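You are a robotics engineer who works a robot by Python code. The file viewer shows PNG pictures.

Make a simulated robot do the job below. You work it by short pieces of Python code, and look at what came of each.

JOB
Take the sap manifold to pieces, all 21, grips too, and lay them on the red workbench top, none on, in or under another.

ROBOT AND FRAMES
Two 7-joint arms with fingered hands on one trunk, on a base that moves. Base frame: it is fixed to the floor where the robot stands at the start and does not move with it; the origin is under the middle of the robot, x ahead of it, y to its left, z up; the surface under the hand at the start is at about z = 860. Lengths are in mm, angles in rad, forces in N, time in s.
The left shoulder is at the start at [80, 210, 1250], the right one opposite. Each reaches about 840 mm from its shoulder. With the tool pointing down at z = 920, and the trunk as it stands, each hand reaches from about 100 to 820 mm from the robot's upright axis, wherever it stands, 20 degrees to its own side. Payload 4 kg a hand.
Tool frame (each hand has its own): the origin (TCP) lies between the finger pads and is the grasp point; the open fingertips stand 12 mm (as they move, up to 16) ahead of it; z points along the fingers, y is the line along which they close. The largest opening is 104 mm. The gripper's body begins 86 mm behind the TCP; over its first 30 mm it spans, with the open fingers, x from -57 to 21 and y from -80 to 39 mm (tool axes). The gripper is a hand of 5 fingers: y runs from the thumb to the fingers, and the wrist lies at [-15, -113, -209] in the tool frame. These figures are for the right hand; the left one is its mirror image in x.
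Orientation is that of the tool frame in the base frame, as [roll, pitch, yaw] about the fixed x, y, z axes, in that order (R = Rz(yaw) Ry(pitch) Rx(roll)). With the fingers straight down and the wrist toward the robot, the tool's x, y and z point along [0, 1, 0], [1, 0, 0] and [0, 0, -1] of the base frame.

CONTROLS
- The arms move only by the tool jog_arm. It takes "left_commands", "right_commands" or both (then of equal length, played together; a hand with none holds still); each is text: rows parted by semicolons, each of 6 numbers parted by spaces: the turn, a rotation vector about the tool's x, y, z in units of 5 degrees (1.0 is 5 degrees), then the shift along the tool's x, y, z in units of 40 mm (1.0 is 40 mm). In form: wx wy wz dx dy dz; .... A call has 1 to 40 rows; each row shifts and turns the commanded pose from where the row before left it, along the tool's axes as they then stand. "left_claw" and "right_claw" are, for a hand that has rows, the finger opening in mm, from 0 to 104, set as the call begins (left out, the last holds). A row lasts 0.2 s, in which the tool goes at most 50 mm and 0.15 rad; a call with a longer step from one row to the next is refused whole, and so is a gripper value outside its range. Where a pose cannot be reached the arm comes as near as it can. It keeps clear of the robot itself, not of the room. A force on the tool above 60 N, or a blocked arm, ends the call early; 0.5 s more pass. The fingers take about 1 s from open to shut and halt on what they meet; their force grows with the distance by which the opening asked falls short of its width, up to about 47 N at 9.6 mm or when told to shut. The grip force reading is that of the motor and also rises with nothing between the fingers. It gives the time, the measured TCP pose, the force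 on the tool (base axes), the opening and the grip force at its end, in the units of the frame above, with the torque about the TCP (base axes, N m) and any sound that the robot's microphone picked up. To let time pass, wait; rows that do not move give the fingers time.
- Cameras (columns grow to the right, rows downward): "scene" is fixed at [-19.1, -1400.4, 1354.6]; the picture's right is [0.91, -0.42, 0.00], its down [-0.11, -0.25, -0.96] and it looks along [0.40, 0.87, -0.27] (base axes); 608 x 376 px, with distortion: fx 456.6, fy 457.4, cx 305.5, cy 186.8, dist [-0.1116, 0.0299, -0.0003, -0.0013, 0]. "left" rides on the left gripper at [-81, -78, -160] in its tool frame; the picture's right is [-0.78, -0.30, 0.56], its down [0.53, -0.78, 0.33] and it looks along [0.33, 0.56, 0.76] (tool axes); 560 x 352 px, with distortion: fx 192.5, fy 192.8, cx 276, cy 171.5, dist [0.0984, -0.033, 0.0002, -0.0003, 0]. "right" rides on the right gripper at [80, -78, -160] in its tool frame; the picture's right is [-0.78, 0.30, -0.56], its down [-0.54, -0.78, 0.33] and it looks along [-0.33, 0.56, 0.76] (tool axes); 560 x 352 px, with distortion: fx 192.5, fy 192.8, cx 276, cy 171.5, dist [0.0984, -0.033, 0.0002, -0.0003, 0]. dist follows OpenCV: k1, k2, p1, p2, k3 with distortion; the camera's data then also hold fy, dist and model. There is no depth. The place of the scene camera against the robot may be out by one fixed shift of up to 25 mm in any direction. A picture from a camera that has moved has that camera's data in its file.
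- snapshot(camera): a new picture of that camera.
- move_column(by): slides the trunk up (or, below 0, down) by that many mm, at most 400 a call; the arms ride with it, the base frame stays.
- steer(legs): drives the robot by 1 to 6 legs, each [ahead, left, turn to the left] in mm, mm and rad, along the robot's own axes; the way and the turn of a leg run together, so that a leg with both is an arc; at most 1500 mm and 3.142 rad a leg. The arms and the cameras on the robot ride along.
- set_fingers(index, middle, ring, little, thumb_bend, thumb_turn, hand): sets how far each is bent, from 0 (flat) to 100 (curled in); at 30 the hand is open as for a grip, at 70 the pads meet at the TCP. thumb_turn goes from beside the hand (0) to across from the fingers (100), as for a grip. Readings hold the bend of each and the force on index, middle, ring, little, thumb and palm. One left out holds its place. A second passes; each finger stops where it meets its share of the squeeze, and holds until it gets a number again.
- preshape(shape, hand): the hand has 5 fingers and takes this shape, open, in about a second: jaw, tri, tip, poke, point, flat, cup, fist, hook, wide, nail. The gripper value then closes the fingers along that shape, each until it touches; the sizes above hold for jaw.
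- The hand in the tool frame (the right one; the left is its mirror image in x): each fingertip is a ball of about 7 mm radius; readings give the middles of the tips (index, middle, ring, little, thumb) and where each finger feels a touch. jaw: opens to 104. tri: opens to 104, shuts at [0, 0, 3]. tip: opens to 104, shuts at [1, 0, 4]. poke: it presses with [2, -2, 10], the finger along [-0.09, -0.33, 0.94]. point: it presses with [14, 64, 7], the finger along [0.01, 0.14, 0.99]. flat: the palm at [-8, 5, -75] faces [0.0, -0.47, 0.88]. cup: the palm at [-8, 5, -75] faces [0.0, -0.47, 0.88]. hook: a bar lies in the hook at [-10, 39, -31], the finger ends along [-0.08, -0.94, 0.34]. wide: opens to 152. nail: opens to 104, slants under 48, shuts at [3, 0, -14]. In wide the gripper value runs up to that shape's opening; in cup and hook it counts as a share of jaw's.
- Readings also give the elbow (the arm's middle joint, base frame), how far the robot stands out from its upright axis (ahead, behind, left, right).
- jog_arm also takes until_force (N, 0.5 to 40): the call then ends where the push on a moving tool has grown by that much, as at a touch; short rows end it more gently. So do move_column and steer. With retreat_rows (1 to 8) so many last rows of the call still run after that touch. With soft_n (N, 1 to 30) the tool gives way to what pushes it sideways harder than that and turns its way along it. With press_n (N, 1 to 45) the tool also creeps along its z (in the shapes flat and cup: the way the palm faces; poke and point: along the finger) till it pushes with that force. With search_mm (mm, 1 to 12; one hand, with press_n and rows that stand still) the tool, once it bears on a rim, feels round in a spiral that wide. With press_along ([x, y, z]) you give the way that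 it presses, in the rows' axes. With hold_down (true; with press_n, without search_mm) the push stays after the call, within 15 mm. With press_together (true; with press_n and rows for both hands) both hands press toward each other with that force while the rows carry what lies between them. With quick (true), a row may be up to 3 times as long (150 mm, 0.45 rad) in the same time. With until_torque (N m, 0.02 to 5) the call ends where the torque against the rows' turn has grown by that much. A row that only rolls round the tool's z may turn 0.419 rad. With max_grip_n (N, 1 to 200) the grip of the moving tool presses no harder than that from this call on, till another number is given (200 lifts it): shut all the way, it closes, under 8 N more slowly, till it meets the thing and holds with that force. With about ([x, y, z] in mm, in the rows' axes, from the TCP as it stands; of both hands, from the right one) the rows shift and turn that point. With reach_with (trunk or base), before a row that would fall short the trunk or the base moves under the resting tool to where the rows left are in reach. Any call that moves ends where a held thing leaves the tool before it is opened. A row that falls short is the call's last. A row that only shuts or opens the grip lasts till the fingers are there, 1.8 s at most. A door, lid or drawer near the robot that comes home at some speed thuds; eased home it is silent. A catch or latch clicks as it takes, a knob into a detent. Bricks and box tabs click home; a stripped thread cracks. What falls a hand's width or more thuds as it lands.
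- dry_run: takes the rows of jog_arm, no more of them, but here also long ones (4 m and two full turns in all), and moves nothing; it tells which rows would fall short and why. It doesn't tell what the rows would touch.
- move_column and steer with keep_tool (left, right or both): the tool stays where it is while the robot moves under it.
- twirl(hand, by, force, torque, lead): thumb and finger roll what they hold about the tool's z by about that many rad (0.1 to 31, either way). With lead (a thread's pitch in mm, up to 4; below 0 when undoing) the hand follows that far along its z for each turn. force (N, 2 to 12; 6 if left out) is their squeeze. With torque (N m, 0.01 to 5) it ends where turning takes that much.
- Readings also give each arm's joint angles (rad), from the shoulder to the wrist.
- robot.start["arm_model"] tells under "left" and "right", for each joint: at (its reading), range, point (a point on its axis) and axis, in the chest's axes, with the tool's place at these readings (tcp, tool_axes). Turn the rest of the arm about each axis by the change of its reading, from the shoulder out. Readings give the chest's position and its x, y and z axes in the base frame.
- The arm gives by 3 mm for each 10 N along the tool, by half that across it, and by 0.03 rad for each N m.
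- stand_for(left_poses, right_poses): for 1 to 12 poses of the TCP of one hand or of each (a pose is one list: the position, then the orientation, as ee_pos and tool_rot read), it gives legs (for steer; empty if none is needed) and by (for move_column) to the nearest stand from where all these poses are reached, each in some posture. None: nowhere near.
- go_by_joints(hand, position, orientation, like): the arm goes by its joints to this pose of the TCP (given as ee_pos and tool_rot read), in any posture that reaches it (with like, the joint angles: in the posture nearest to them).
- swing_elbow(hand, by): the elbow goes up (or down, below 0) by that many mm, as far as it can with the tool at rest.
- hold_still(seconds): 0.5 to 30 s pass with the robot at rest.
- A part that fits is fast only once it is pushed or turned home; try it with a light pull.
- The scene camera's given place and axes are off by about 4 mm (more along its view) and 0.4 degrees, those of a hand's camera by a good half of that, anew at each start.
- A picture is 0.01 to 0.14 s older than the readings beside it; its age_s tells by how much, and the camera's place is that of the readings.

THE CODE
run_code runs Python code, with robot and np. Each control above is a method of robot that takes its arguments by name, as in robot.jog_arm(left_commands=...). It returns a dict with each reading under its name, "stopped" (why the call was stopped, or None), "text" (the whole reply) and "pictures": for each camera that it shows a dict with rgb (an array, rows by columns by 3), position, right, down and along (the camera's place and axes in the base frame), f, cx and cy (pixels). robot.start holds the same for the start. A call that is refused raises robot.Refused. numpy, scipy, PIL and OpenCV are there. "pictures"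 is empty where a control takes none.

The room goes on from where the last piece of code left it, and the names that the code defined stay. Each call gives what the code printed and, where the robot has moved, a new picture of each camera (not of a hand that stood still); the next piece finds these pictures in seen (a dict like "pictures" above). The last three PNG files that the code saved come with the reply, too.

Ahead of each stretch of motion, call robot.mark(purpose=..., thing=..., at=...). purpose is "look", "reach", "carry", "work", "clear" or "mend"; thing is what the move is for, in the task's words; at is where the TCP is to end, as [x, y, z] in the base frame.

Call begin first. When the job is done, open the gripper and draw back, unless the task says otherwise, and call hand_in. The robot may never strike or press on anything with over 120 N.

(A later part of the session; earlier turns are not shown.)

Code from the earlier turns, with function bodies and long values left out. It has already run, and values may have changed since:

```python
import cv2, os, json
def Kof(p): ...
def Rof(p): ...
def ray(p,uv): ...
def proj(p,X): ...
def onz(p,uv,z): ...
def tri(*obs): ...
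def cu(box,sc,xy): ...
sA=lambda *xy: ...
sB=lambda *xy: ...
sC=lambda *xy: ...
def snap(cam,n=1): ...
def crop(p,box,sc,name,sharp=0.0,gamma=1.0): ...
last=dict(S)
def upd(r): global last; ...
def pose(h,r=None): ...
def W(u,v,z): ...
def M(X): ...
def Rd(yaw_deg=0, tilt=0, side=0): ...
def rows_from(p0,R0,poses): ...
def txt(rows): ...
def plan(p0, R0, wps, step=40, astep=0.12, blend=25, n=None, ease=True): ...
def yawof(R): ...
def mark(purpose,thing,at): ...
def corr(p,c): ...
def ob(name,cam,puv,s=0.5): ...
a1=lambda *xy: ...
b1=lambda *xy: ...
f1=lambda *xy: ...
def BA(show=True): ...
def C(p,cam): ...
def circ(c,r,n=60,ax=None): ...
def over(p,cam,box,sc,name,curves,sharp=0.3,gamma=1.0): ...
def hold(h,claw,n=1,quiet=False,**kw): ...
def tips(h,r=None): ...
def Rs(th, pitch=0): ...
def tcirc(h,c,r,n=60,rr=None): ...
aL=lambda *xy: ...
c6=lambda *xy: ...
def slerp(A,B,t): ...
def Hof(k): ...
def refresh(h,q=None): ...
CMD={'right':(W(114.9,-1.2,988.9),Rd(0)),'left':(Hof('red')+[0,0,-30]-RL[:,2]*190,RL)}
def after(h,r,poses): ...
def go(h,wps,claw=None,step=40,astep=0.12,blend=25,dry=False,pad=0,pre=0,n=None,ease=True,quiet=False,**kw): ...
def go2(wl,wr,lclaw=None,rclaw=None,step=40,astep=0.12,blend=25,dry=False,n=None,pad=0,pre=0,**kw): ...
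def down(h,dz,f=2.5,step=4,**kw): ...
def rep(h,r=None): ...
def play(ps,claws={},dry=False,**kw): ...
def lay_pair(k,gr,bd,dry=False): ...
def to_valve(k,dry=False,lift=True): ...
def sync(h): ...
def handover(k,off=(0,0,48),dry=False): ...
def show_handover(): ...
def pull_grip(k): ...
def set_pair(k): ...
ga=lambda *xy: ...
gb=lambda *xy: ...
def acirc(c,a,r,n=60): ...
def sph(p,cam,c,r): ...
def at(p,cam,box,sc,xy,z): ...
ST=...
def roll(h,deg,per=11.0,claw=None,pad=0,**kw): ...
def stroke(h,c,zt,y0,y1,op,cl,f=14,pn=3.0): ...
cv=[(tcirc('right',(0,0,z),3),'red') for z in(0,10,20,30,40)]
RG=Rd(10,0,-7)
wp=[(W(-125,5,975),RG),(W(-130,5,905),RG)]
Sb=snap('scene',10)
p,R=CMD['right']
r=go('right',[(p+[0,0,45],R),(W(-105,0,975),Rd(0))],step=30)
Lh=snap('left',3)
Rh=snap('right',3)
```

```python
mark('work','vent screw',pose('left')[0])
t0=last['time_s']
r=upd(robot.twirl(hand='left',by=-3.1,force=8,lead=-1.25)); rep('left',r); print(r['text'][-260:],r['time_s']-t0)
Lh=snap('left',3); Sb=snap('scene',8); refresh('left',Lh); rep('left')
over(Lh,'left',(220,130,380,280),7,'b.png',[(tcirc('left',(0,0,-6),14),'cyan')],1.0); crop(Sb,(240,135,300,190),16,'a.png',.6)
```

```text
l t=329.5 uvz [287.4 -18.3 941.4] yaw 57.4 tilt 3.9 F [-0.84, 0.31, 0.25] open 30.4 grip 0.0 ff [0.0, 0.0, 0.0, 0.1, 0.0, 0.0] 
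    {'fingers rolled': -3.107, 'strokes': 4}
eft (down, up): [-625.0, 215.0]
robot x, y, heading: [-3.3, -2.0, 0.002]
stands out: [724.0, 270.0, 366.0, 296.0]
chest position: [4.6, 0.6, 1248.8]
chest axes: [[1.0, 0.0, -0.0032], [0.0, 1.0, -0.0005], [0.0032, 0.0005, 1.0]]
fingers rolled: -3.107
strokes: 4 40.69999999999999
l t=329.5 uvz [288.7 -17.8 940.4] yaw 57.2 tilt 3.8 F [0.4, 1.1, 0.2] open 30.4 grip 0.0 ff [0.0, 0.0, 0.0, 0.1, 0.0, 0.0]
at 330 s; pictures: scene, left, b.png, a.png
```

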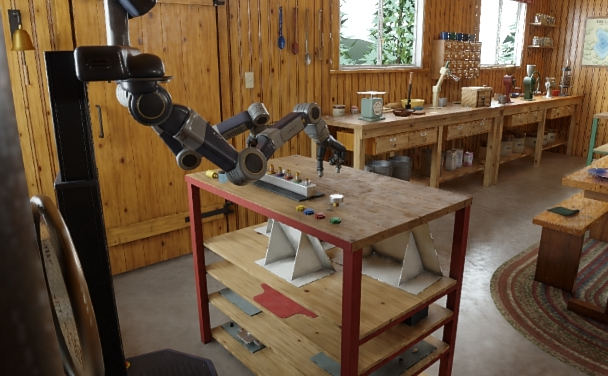

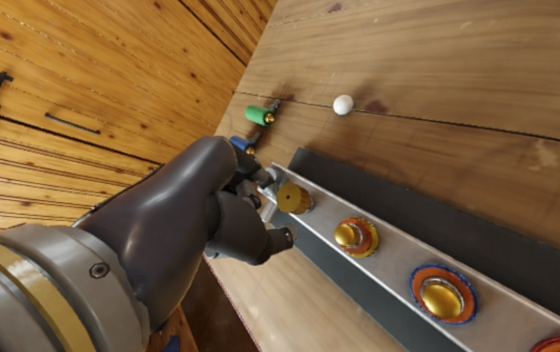

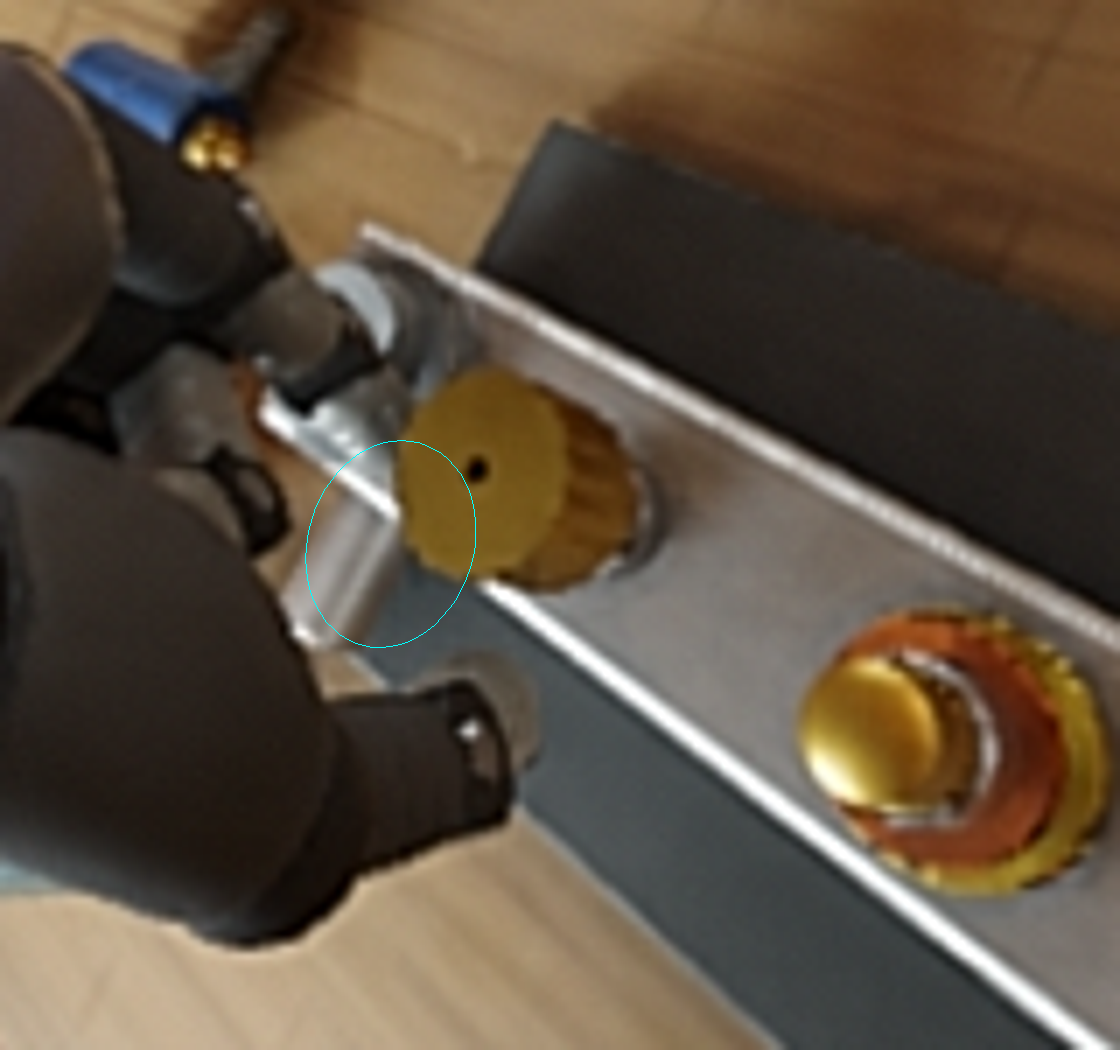

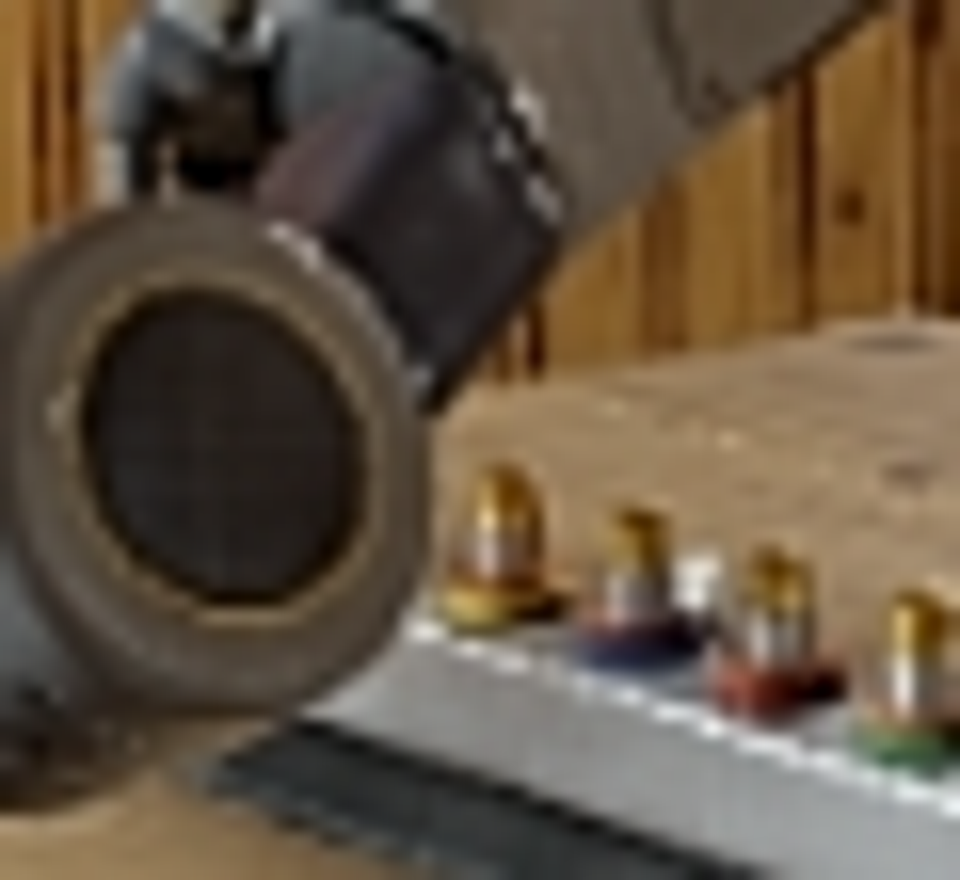

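```python
print(r['text'][:1100])
print('vent',at(Lh,'left',(220,130),7,(477,470),945),'yel pop',at(Lh,'left',(220,130),7,(870,735),943))
cv=[]
for k in('green','red','blue','yel'):
    u,v=ST[k]; cv+=[(circ(W(u,v,910),16.3),'white'),(circ(W(u,v,943),7),'red')]
cv+=[(circ(W(*ST['knurl'],945),14),'cyan')]
over(Lh,'left',(250,130,560,352),4.4,'a.png',cv,1.0)
CMD['left']=pose('left')
c=W(283.5,-1.3,940)
r=go('left',[(c,Rd(25)),(c,Rd(-40)),(c,Rd(-115))],astep=.145,dry=True)
```

```text
time_s: 329.5
left_ee_pos: [544.9, 319.5, 941.4]
left_tool_rot: [-3.131, -0.068, 2.849]
left_contact_force: [0.4, 1.1, 0.2]
left_mean force: [-0.84, 0.31, 0.25]
left_moment: [0.0, 0.01, 0.02]
left_opening: 30.4
left_grip_force: 0.0
left_shape: tip
left_bend: [58.0, 93.0, 95.0, 96.0, 58.0, 100.0]
left_finger forces: [0.0, 0.0, 0.0, 0.1, 0.0, 0.0]
left_fingertips: [[-0.4, 22.0, 3.9], [9.2, -4.3, -47.4], [24.8, -7.2, -56.4], [36.0, -7.9, -62.3], [0.1, -21.9, 3.2]]
left_joint angles: [0.342, 0.721, -0.529, 1.375, -0.314, -1.923, 1.216]
left_elbow: [250.6, 283.7, 1015.0]
right_ee_pos: [670.4, -52.1, 975.5]
right_tool_rot: [-3.14, 0.001, 1.846]
right_contact_force: [0.5, 0.0, 0.5]
right_mean force: [-0.01, -0.19, -0.13]
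right_moment: [0.0, -0.01, 0.0]
right_opening: 62.4
right_grip_force: 0.1
right_shape: tip
right_bend: [46.0, 93.0, 95.0, 96.0, 45.0, 100.0]
right_finger forces: [0.0, 0.0, 0.0, 0.0, 0.0, 0.1]
right_fingertips: [[-0.2, 38.4, 3.8], [-7.8, -4.0, -46.4], [-24.6, -7.7, -55.1], [-36.8, -7.8, -61.7], [0.0, -39.4, 2.7]]
right_joint angles: [0.033, 0.974, -0.531, 1.056, 0.349, -1.2
vent [281.8  -2.8 945. ] yel pop [223.8  -3.6 943. ]
22 every row is in reach
left fingertips at the last pose, as now bent (base frame): [[558.0, 297.0, 937.0], [571.0, 321.0, 988.0], [587.0, 322.0, 997.0], [598.0, 321.0, 1003.0], [565.0, 341.0, 938.0]]
at 330 s; pictures: scene, a.png
```

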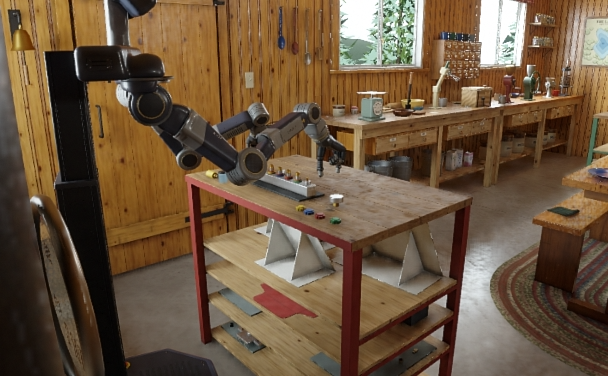

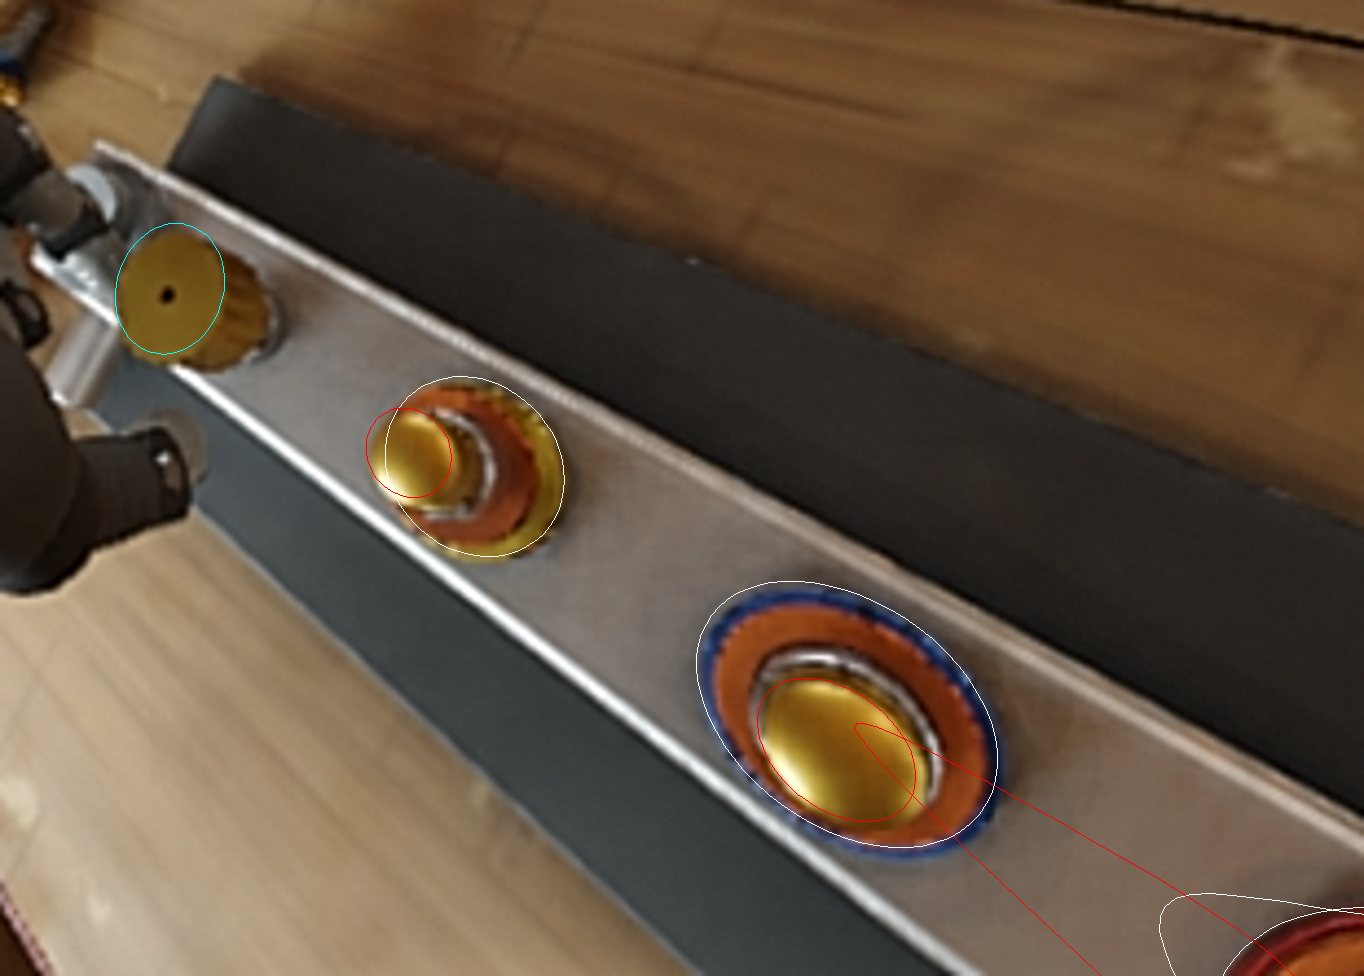

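```python
c=W(282.8,-2,939.5); mark('work','vent screw',c)
r=go('left',[(c,Rd(25)),(c,Rd(-42)),(c,Rd(-110))],astep=.145,step=12,claw=50,pre=2,blend=0)
Lh=snap('left',3); refresh('left',Lh); rep('left'); print(r['left_joint angles'],r['left_elbow'],[ (k,v) for k,v in r.items() if 'allow' in k])
over(Lh,'left',(220,130,380,280),7,'b.png',[(tcirc('left',(0,0,-6),14),'cyan')],1.0)
```

```text
l t=335.8 uvz [281.5  -4.  940.2] yaw -110.0 tilt 0.3 F [0.1, 0.7, 1.4] open 49.6 grip 0.1 ff [0.1, 0.0, 0.0, 0.0, 0.1, 0.0] 
    cmd [282.8  -2.  939.5]
l t=335.8 uvz [283.2  -3.7 940.2] yaw -110.2 tilt 0.4 F [0.1, 0.7, 1.4] open 49.6 grip 0.1 ff [0.1, 0.0, 0.0, 0.0, 0.1, 0.0] 
[0.602, 1.121, -0.616, 0.653, 1.185, -1.841, -1.763] [288.8, 368.0, 1105.7] [("left joints allow a turn about the tool's z of", [0.524, -4.538])]
at 336 s; pictures: scene, left, b.png
```

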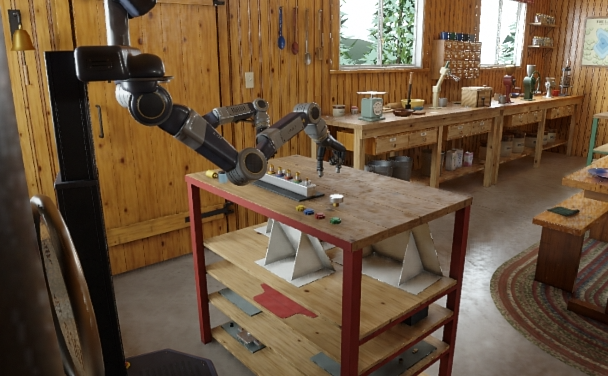

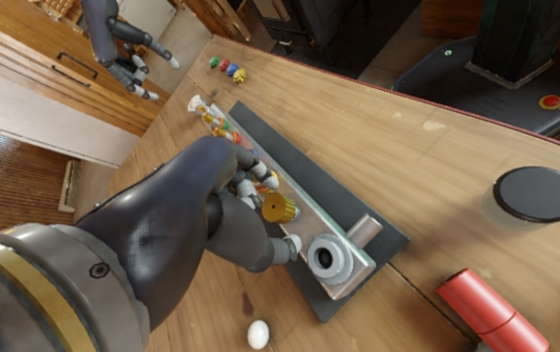

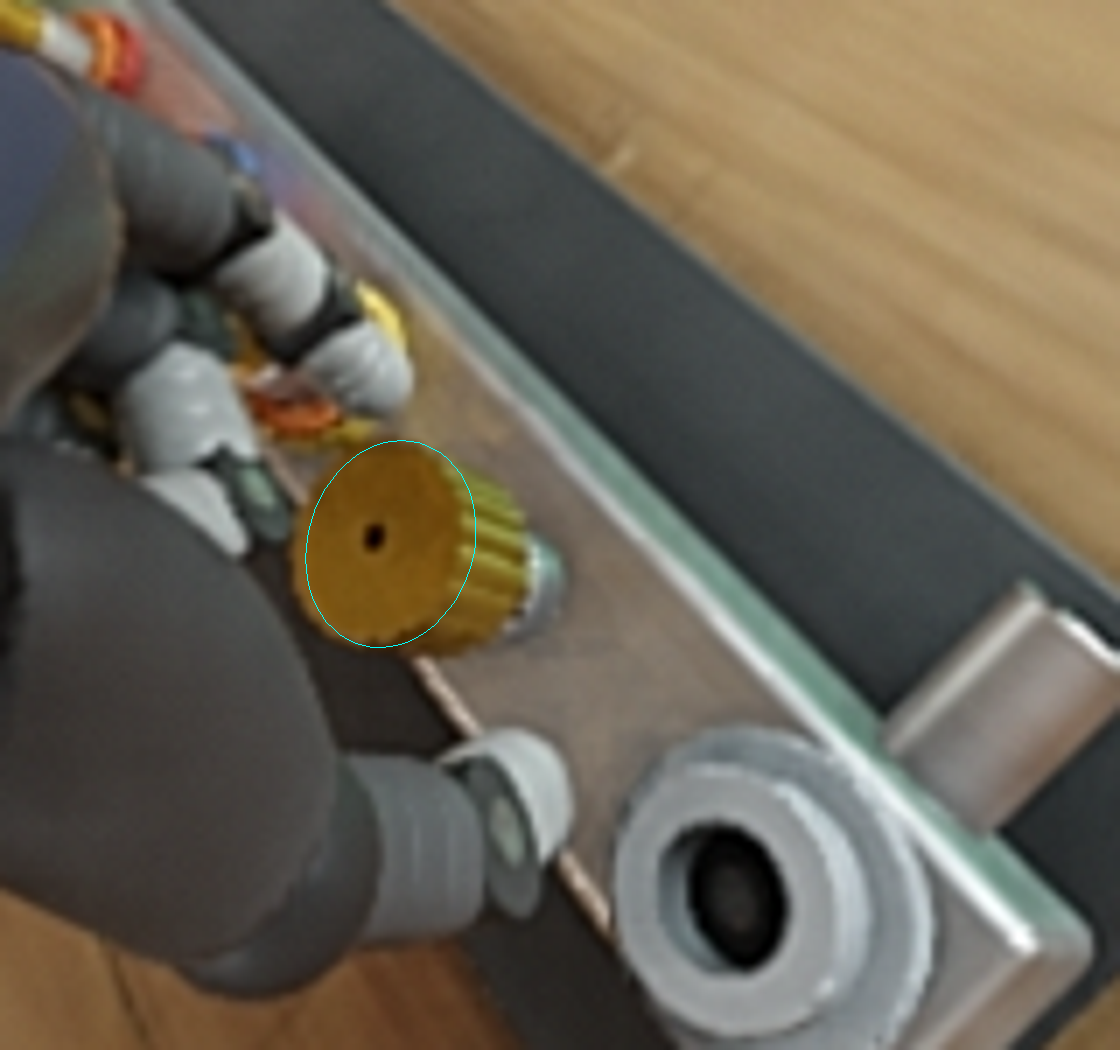

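```python
Lseat=snap('left',10)
crop(Lseat,(295,215,390,305),12,'c.png',1.2,0.6)
CMD['left']=(W(282.4,-3.7,940.2),Rd(-110))
r=go('left',[(W(282.6,-2.2,940),Rd(-110))],n=1,pad=3,claw=20,max_grip_n=12)
z0=pose('left')[0][2]
r=roll('left',135,press_n=3.0,press_along=[0,0,-1],pad=2); print(r['left_moment'],pose('left')[0][2]-z0,r['left_joint angles'])
Lh=snap('left',3); refresh('left',Lh)
over(Lh,'left',(220,130,380,280),7,'b.png',[(tcirc('left',(0,0,-6),14),'cyan')],1.0)
```

```text
l t=337.1 uvz [282.7  -2.7 939.9] yaw -110.0 tilt 0.4 F [-0.24, -0.83, 0.1] open 26.2 grip 12.5 ff [10.5, 0.0, 0.1, 0.0, 8.7, 0.0] 
    {'left_touch': [[0.0, 14.5, 4.0], None, None, None, [-1.4, -11.8, 1.3]]}
    cmd [282.6  -2.2 940. ]
l t=340.8 uvz [281.7  -2.9 945.5] yaw 25.1 tilt 0.3 F [-3.77, 4.01, -0.16] open 22.3 grip 7.1 ff [2.7, 0.1, 0.0, 0.0, 4.2, 0.0] 
    {'left_touch': [[-0.2, 11.9, 3.7], None, None, None, [0.0, -14.1, 3.2]]}
[0.03, 0.01, 0.01] 5.600000000000023 [0.482, 0.602, -0.513, 1.566, -0.138, -1.609, 0.702]
at 341 s; pictures: scene, left, c.png, b.png
```

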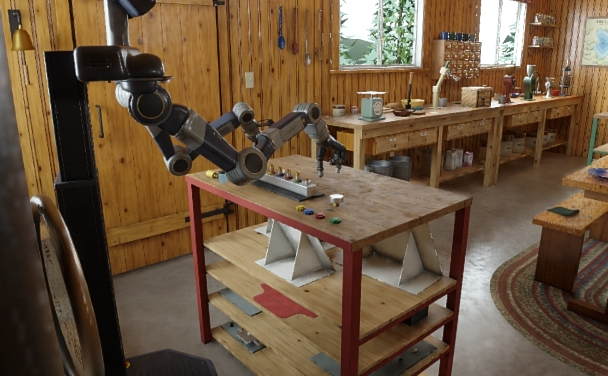

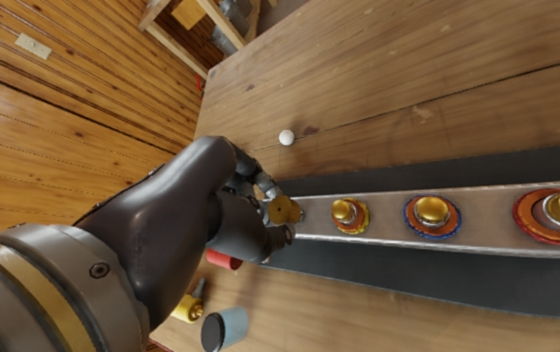

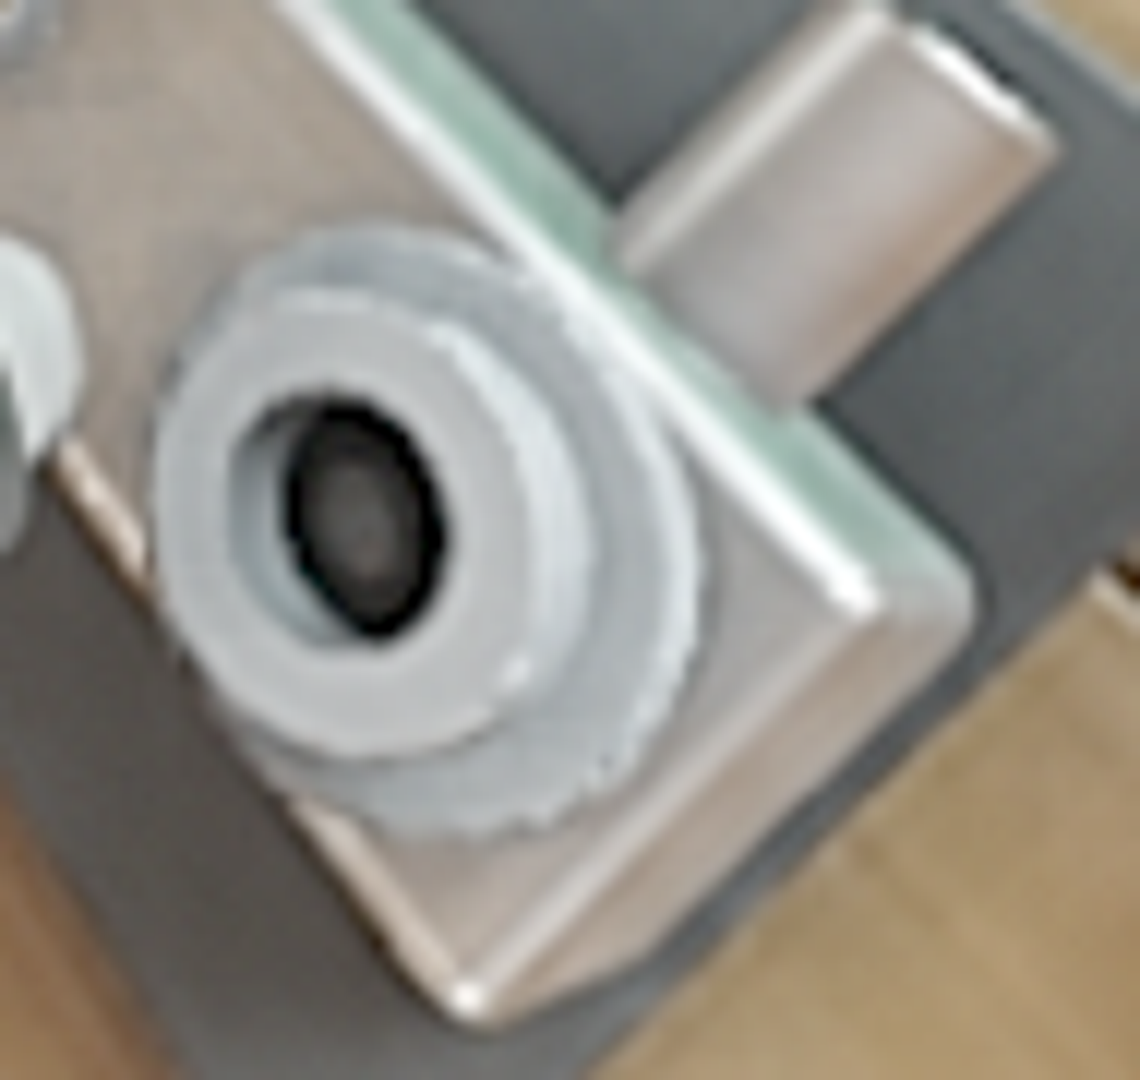

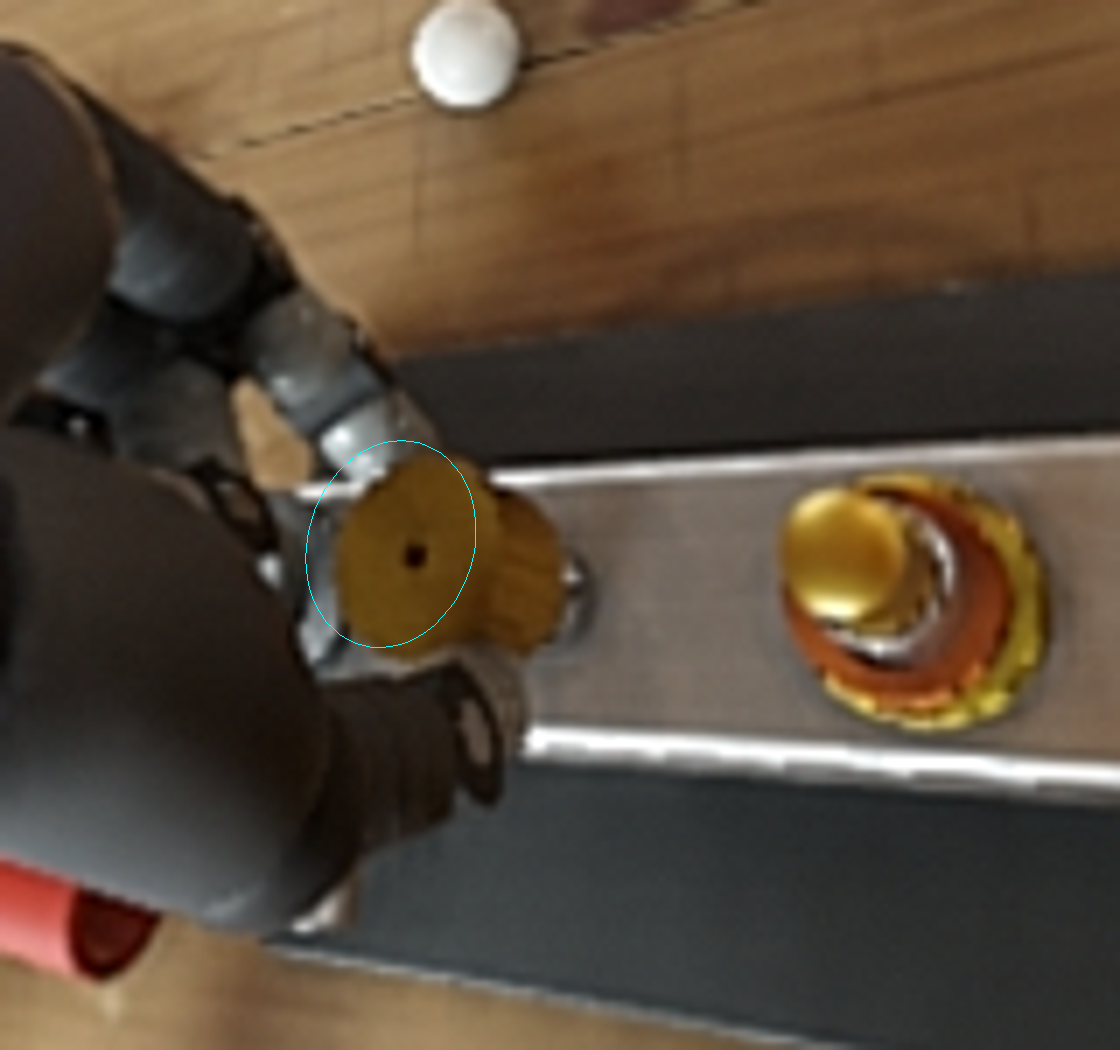

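```python
for z in(943,945,947,949): print(z,at(Lh,'left',(220,130),7,(415,555),z),at(Lseat,'left',(220,130),7,(374,537),z))
print(tri((C(Lh,'left'),cu((220,130),7,(415,555))),(C(Lseat,'left'),cu((220,130),7,(374,537)))))
print(last['left_fingertips'])
Rq=snap('right',6); print(proj(C(Rq,'right'),W(282,-2,940)))
Sb=snap('scene',8); crop(Sb,(240,135,300,190),16,'a.png',.6)
crop(Lh,(250,180,320,240),16,'b.png',1.5,.7)
```

```text
943 [283.4  -2.3 943. ] [279.   -1.5 943. ]
945 [282.1  -2.7 945. ] [280.3  -2.2 945. ]
947 [280.8  -3.1 947. ] [281.6  -2.8 947. ]
949 [279.4  -3.5 949. ] [282.9  -3.5 949. ]
(array([561.5, 317.8, 946.4]), [0.2, 0.2])
[[-0.1, 17.5, 4.4], [7.8, -3.6, -52.1], [25.6, -5.4, -60.3], [35.7, -8.0, -65.7], [1.6, -20.3, 2.9]]
[[5281.9 2639.8]]
at 341 s; pictures: a.png, b.png
```

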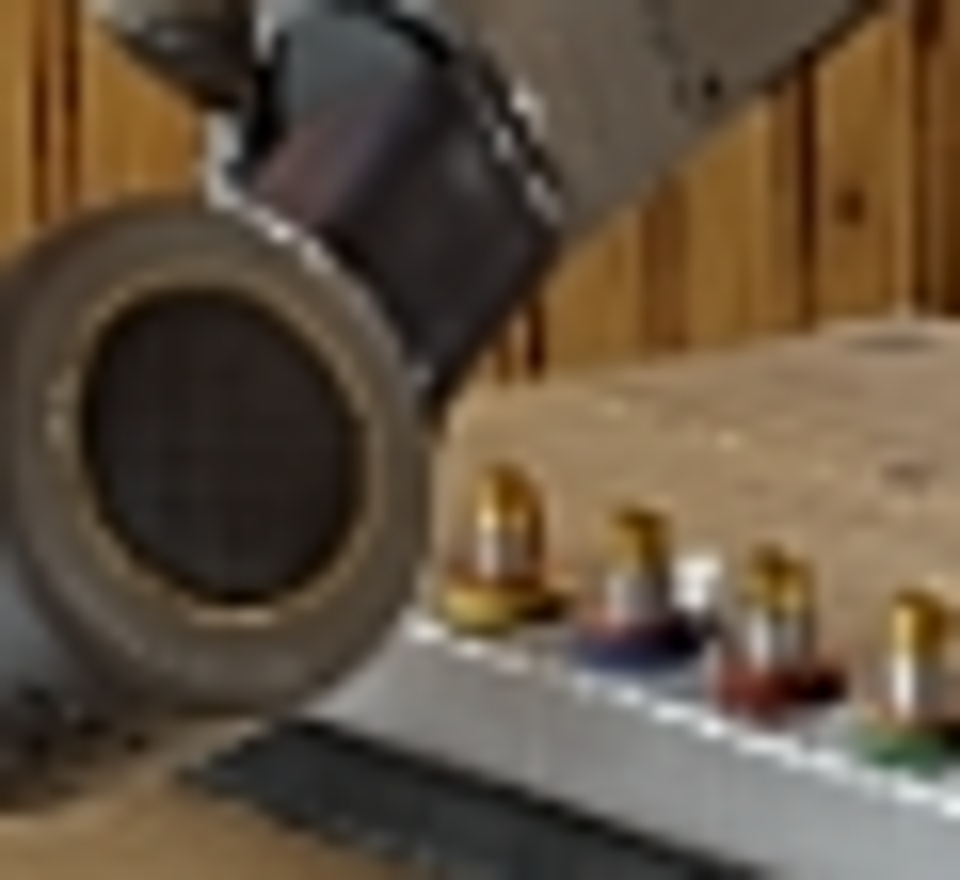

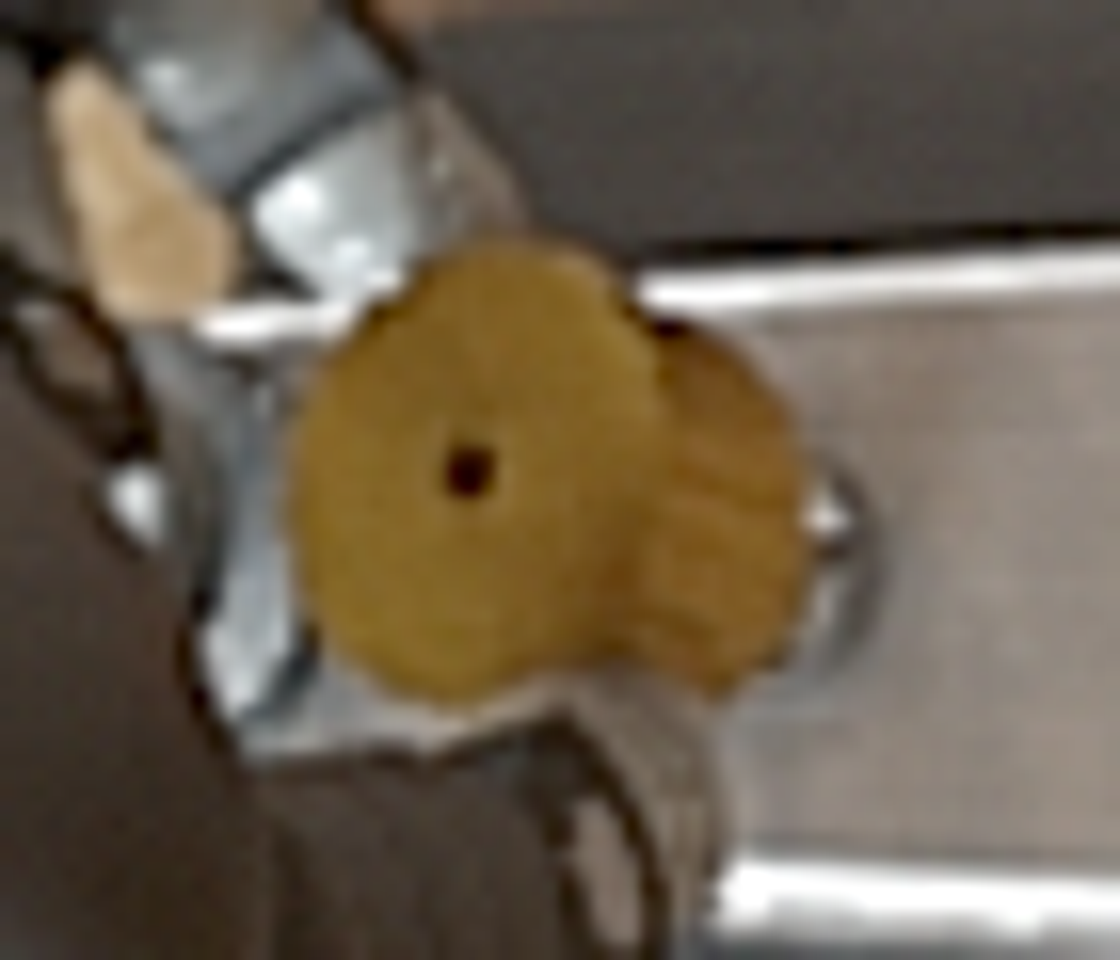

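```python
def hole(p):
    g=p['rgb'].astype(float).sum(2); c=proj(C(p,'left'),W(281.5,-2.7,947))[0]; x0,y0=int(round(c[0])),int(round(c[1]))
    w=cv2.GaussianBlur(g,(0,0),1.0)[y0-7:y0+8,x0-7:x0+8]; j,i=np.unravel_index(np.argmin(w),w.shape)
    yy,xx=np.mgrid[0:15,0:15]; wt=np.clip(np.median(w)-15-w,0,None)*((xx-i)**2+(yy-j)**2<=9)
    return (x0-7+(wt*xx).sum()/wt.sum(),y0-7+(wt*yy).sum()/wt.sum())
def vstroke(zt,f=18,pn=2.5):
    h='left'; p,R=pose(h); CMD[h]=(p+[0,0,-0.25*min(0,last[h+'_contact_force'][2])],R)
    go(h,[(W(282,-2.4,zt),Rd(-42)),(W(282,-2.4,zt),Rd(-110))],astep=.145,claw=44,pre=1,quiet=True,blend=0)
    A=snap('left',2); refresh('left',A); e=W(281.6,-2.6,zt)-pose(h)[0]
    r=go(h,[(CMD[h][0]+np.clip(e,-3,3)*.8,None)],n=1,pad=3,claw=14,max_grip_n=f,quiet=True); z0=pose(h)[0][2]; print('grip at',M(pose(h)[0]),r[h+'_opening'],r.get(h+'_touch'))
    r=roll(h,130,press_n=pn,press_along=[0,0,-1],pad=2); dz=pose(h)[0][2]-z0
    B=snap('left',2); X=tri((C(A,'left'),hole(A)),(C(B,'left'),hole(B)))
    print('  rise',round(dz,1),r[h+'_moment'],'top',M(X[0]),X[1])
    return dz,r,B
zt=939
for i in range(2):
    dz,r,B=vstroke(zt); zt+=.5
    if dz>4.5 or r['stopped'] or 'heard' in r: break
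crop(B,(240,170,330,250),12,'b.png',1.2,.7)
```

```text
grip at [281.   -0.5 938.2] 23.4 [[-0.7, 13.8, 3.6], None, None, None, [-0.6, -12.7, 2.1]]
l t=351.1 uvz [289.   -0.2 944. ] yaw 20.4 tilt 0.3 F [-1.06, 14.82, -1.1] open 10.1 grip 1.1 ff [1.2, 0.1, 0.1, 0.0, 13.5, 0.0] 
    {'left_touch': [[-0.5, 5.4, 3.7], None, None, None, [5.5, -11.1, -4.4]]}
  rise 5.8 [-0.09, -0.03, -0.15] top [280.8  -3.9 946.9] [0.5, 0.5]
at 351 s; pictures: scene, left, b.png
```

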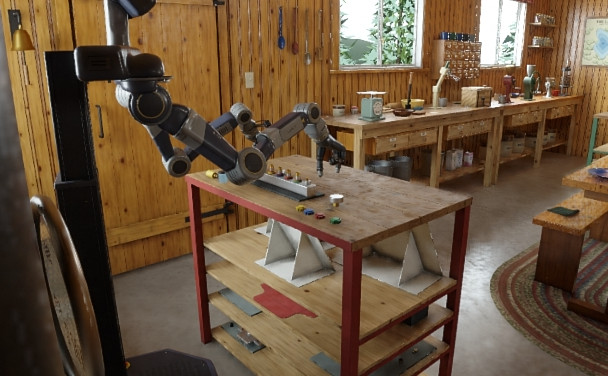

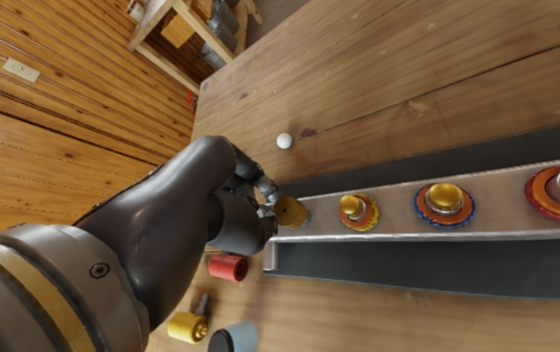

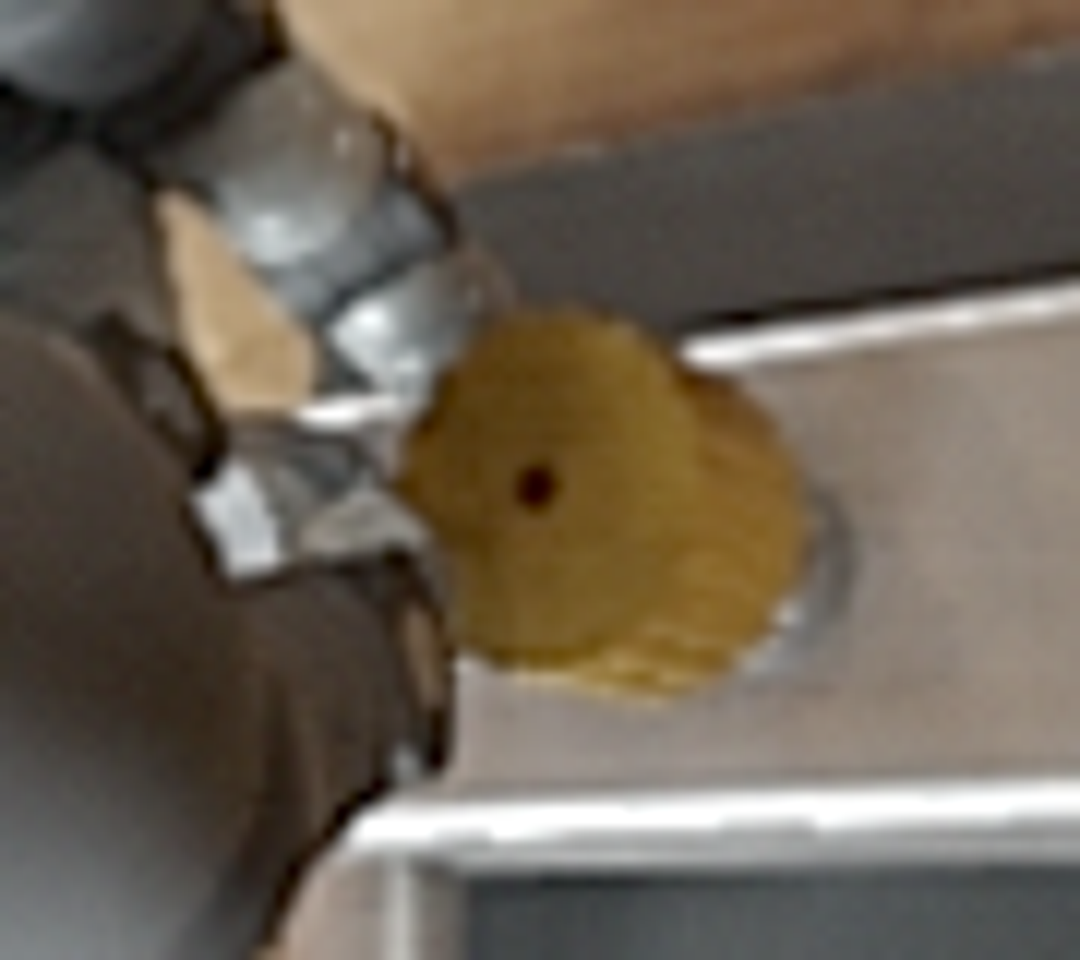

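```python
mark('mend','vent screw',W(282,-3,985))
r=hold('left',46,n=2)
sync('left'); rep('left'); p,R=CMD['left']
B=snap('left',3)
print('hole',M(onz(C(B,'left'),hole(B),946.8)))
r=go('left',[(W(284,-2,965),Rd(15)),(W(282,-3,985),Rd(-10))],step=20)
r=upd(robot.preshape(shape='tri',hand='left'))
B=snap('left',4); refresh('left',B)
cv=[]
for k in('green','red','blue','yel'):
    u,v=ST[k]; cv+=[(circ(W(u,v,910),16.3),'white'),(circ(W(u,v,943),7),'red')]
cv+=[(circ(W(281.5,-2.7,946.8),14),'cyan')]
over(B,'left',(250,70,560,290),4.4,'a.png',cv[2:],1.0)
print('hole',M(onz(C(B,'left'),hole(B),946.8)))
```

```text
l t=353.5 uvz [296.6   0.7 945.4] yaw 20.6 tilt 0.4 F [-0.45, 1.56, -0.11] open 46.5 grip 0.0 ff [0.1, 0.0, 0.1, 0.0, 0.0, 0.0] 
l t=353.5 uvz [295.8   1.8 944.9] yaw 20.4 tilt 0.2 F [0.2, -0.8, 0.3] open 46.5 grip 0.0 ff [0.1, 0.0, 0.1, 0.0, 0.0, 0.0] 
hole [280.4  -3.3 946.8]
l t=355.2 uvz [267.6  -6.1 983.5] yaw -10.6 tilt 0.1 F [0.1, -0.7, -0.1] open 46.2 grip 0.1 ff [0.0, 0.0, 0.0, 0.0, 0.0, 0.0] 
    cmd [282.  -3. 985.]
hole [280.5  -2.4 946.8]
at 356 s; pictures: scene, left, a.png
```

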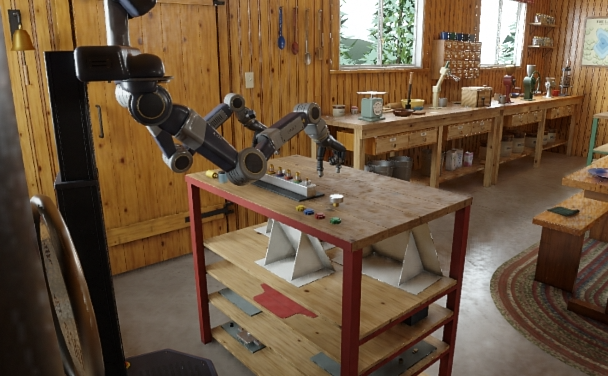

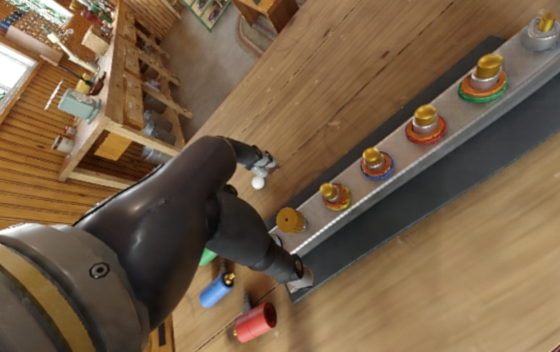

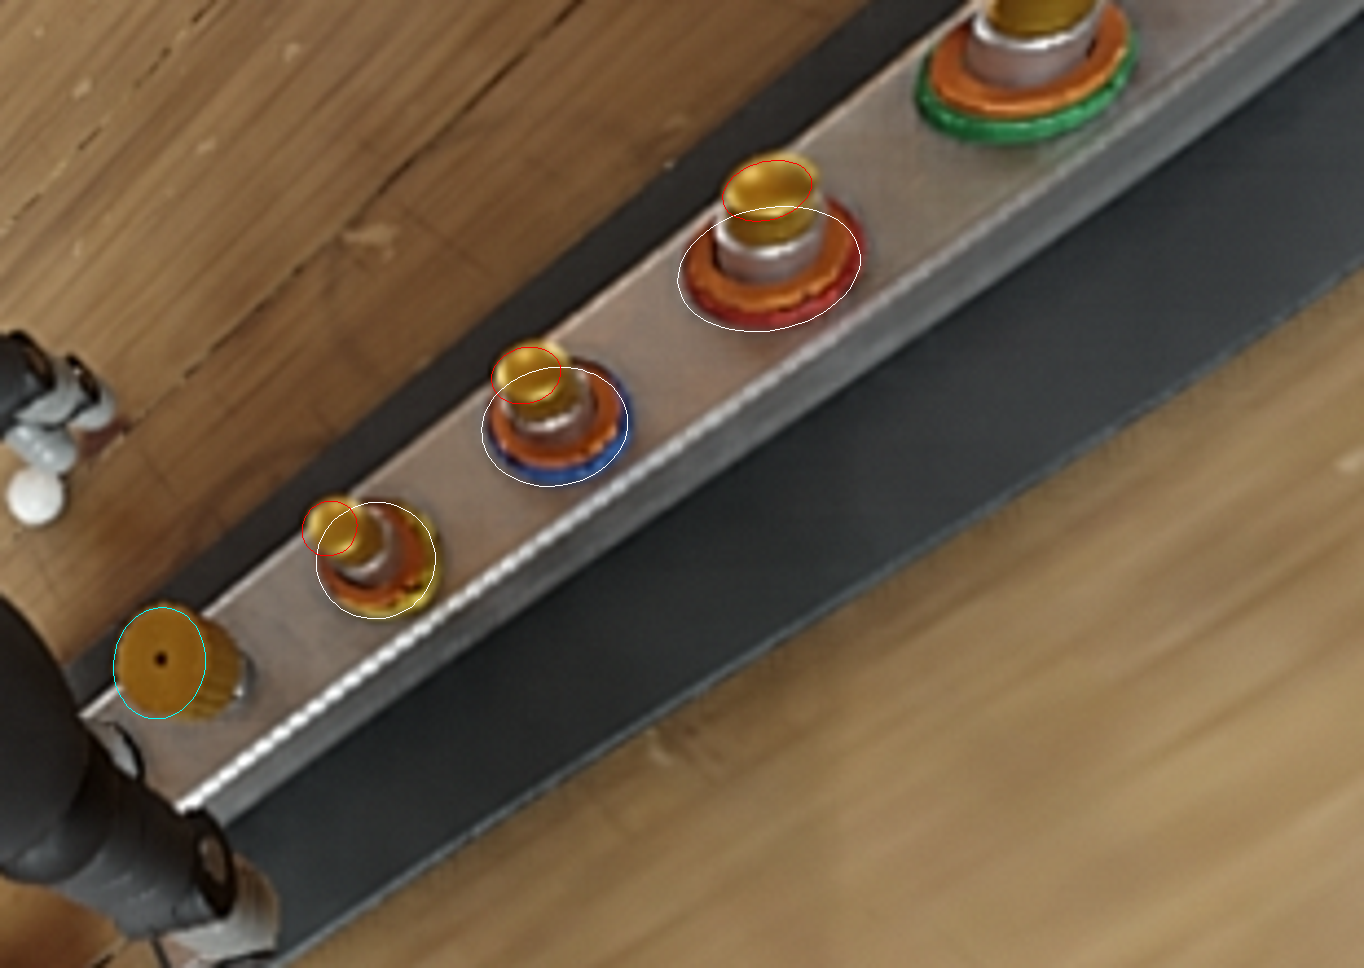

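```python
def cmdpos(h):
    import re
    t=robot.dry_run(**{h+'_commands':'0 0 0 0 0 0'})['text']; T=np.array(eval(t[t.index('[['):t.index(']]')+2]))
    p,R=pose(h); return (T-np.array(last[h+'_fingertips'])@R.T).mean(0)
sync('left'); print(M(CMD['left'][0]),M(cmdpos('left')))
mark('reach','vent screw',W(281.3,-2.6,940))
r=go('left',[(W(281.3,-2.6,975),Rd(-85)),(W(281.3,-2.6,940),Rd(-100))],astep=.14,step=15,claw=44,blend=8,pad=1)
A=snap('left',3); refresh('left',A); rep('left'); print(M(cmdpos('left')),r['left_joint angles'])
over(A,'left',(220,130,380,280),7,'b.png',[(tcirc('left',(-.3,0,-6.8),14),'cyan')],1.0)
```

```text
[266.7  -5.7 983.5] [267.   -6.1 983.2]
l t=359.3 uvz [283.2  -2.9 938.2] yaw -100.2 tilt 0.1 F [-0.2, -0.2, -0.8] open 41.3 grip 0.1 ff [0.1, 0.0, 0.0, 0.0, 0.1, 0.0] 
    cmd [281.3  -2.6 940. ]
l t=359.3 uvz [281.9  -3.2 939.8] yaw -100.3 tilt 0.1 F [-0.2, -0.2, -0.8] open 41.3 grip 0.1 ff [0.1, 0.0, 0.0, 0.0, 0.1, 0.0] 
[281.5  -3.3 940. ] [0.613, 1.031, -0.476, 0.785, 1.07, -1.817, -1.606]
at 359 s; pictures: scene, left, b.png
```

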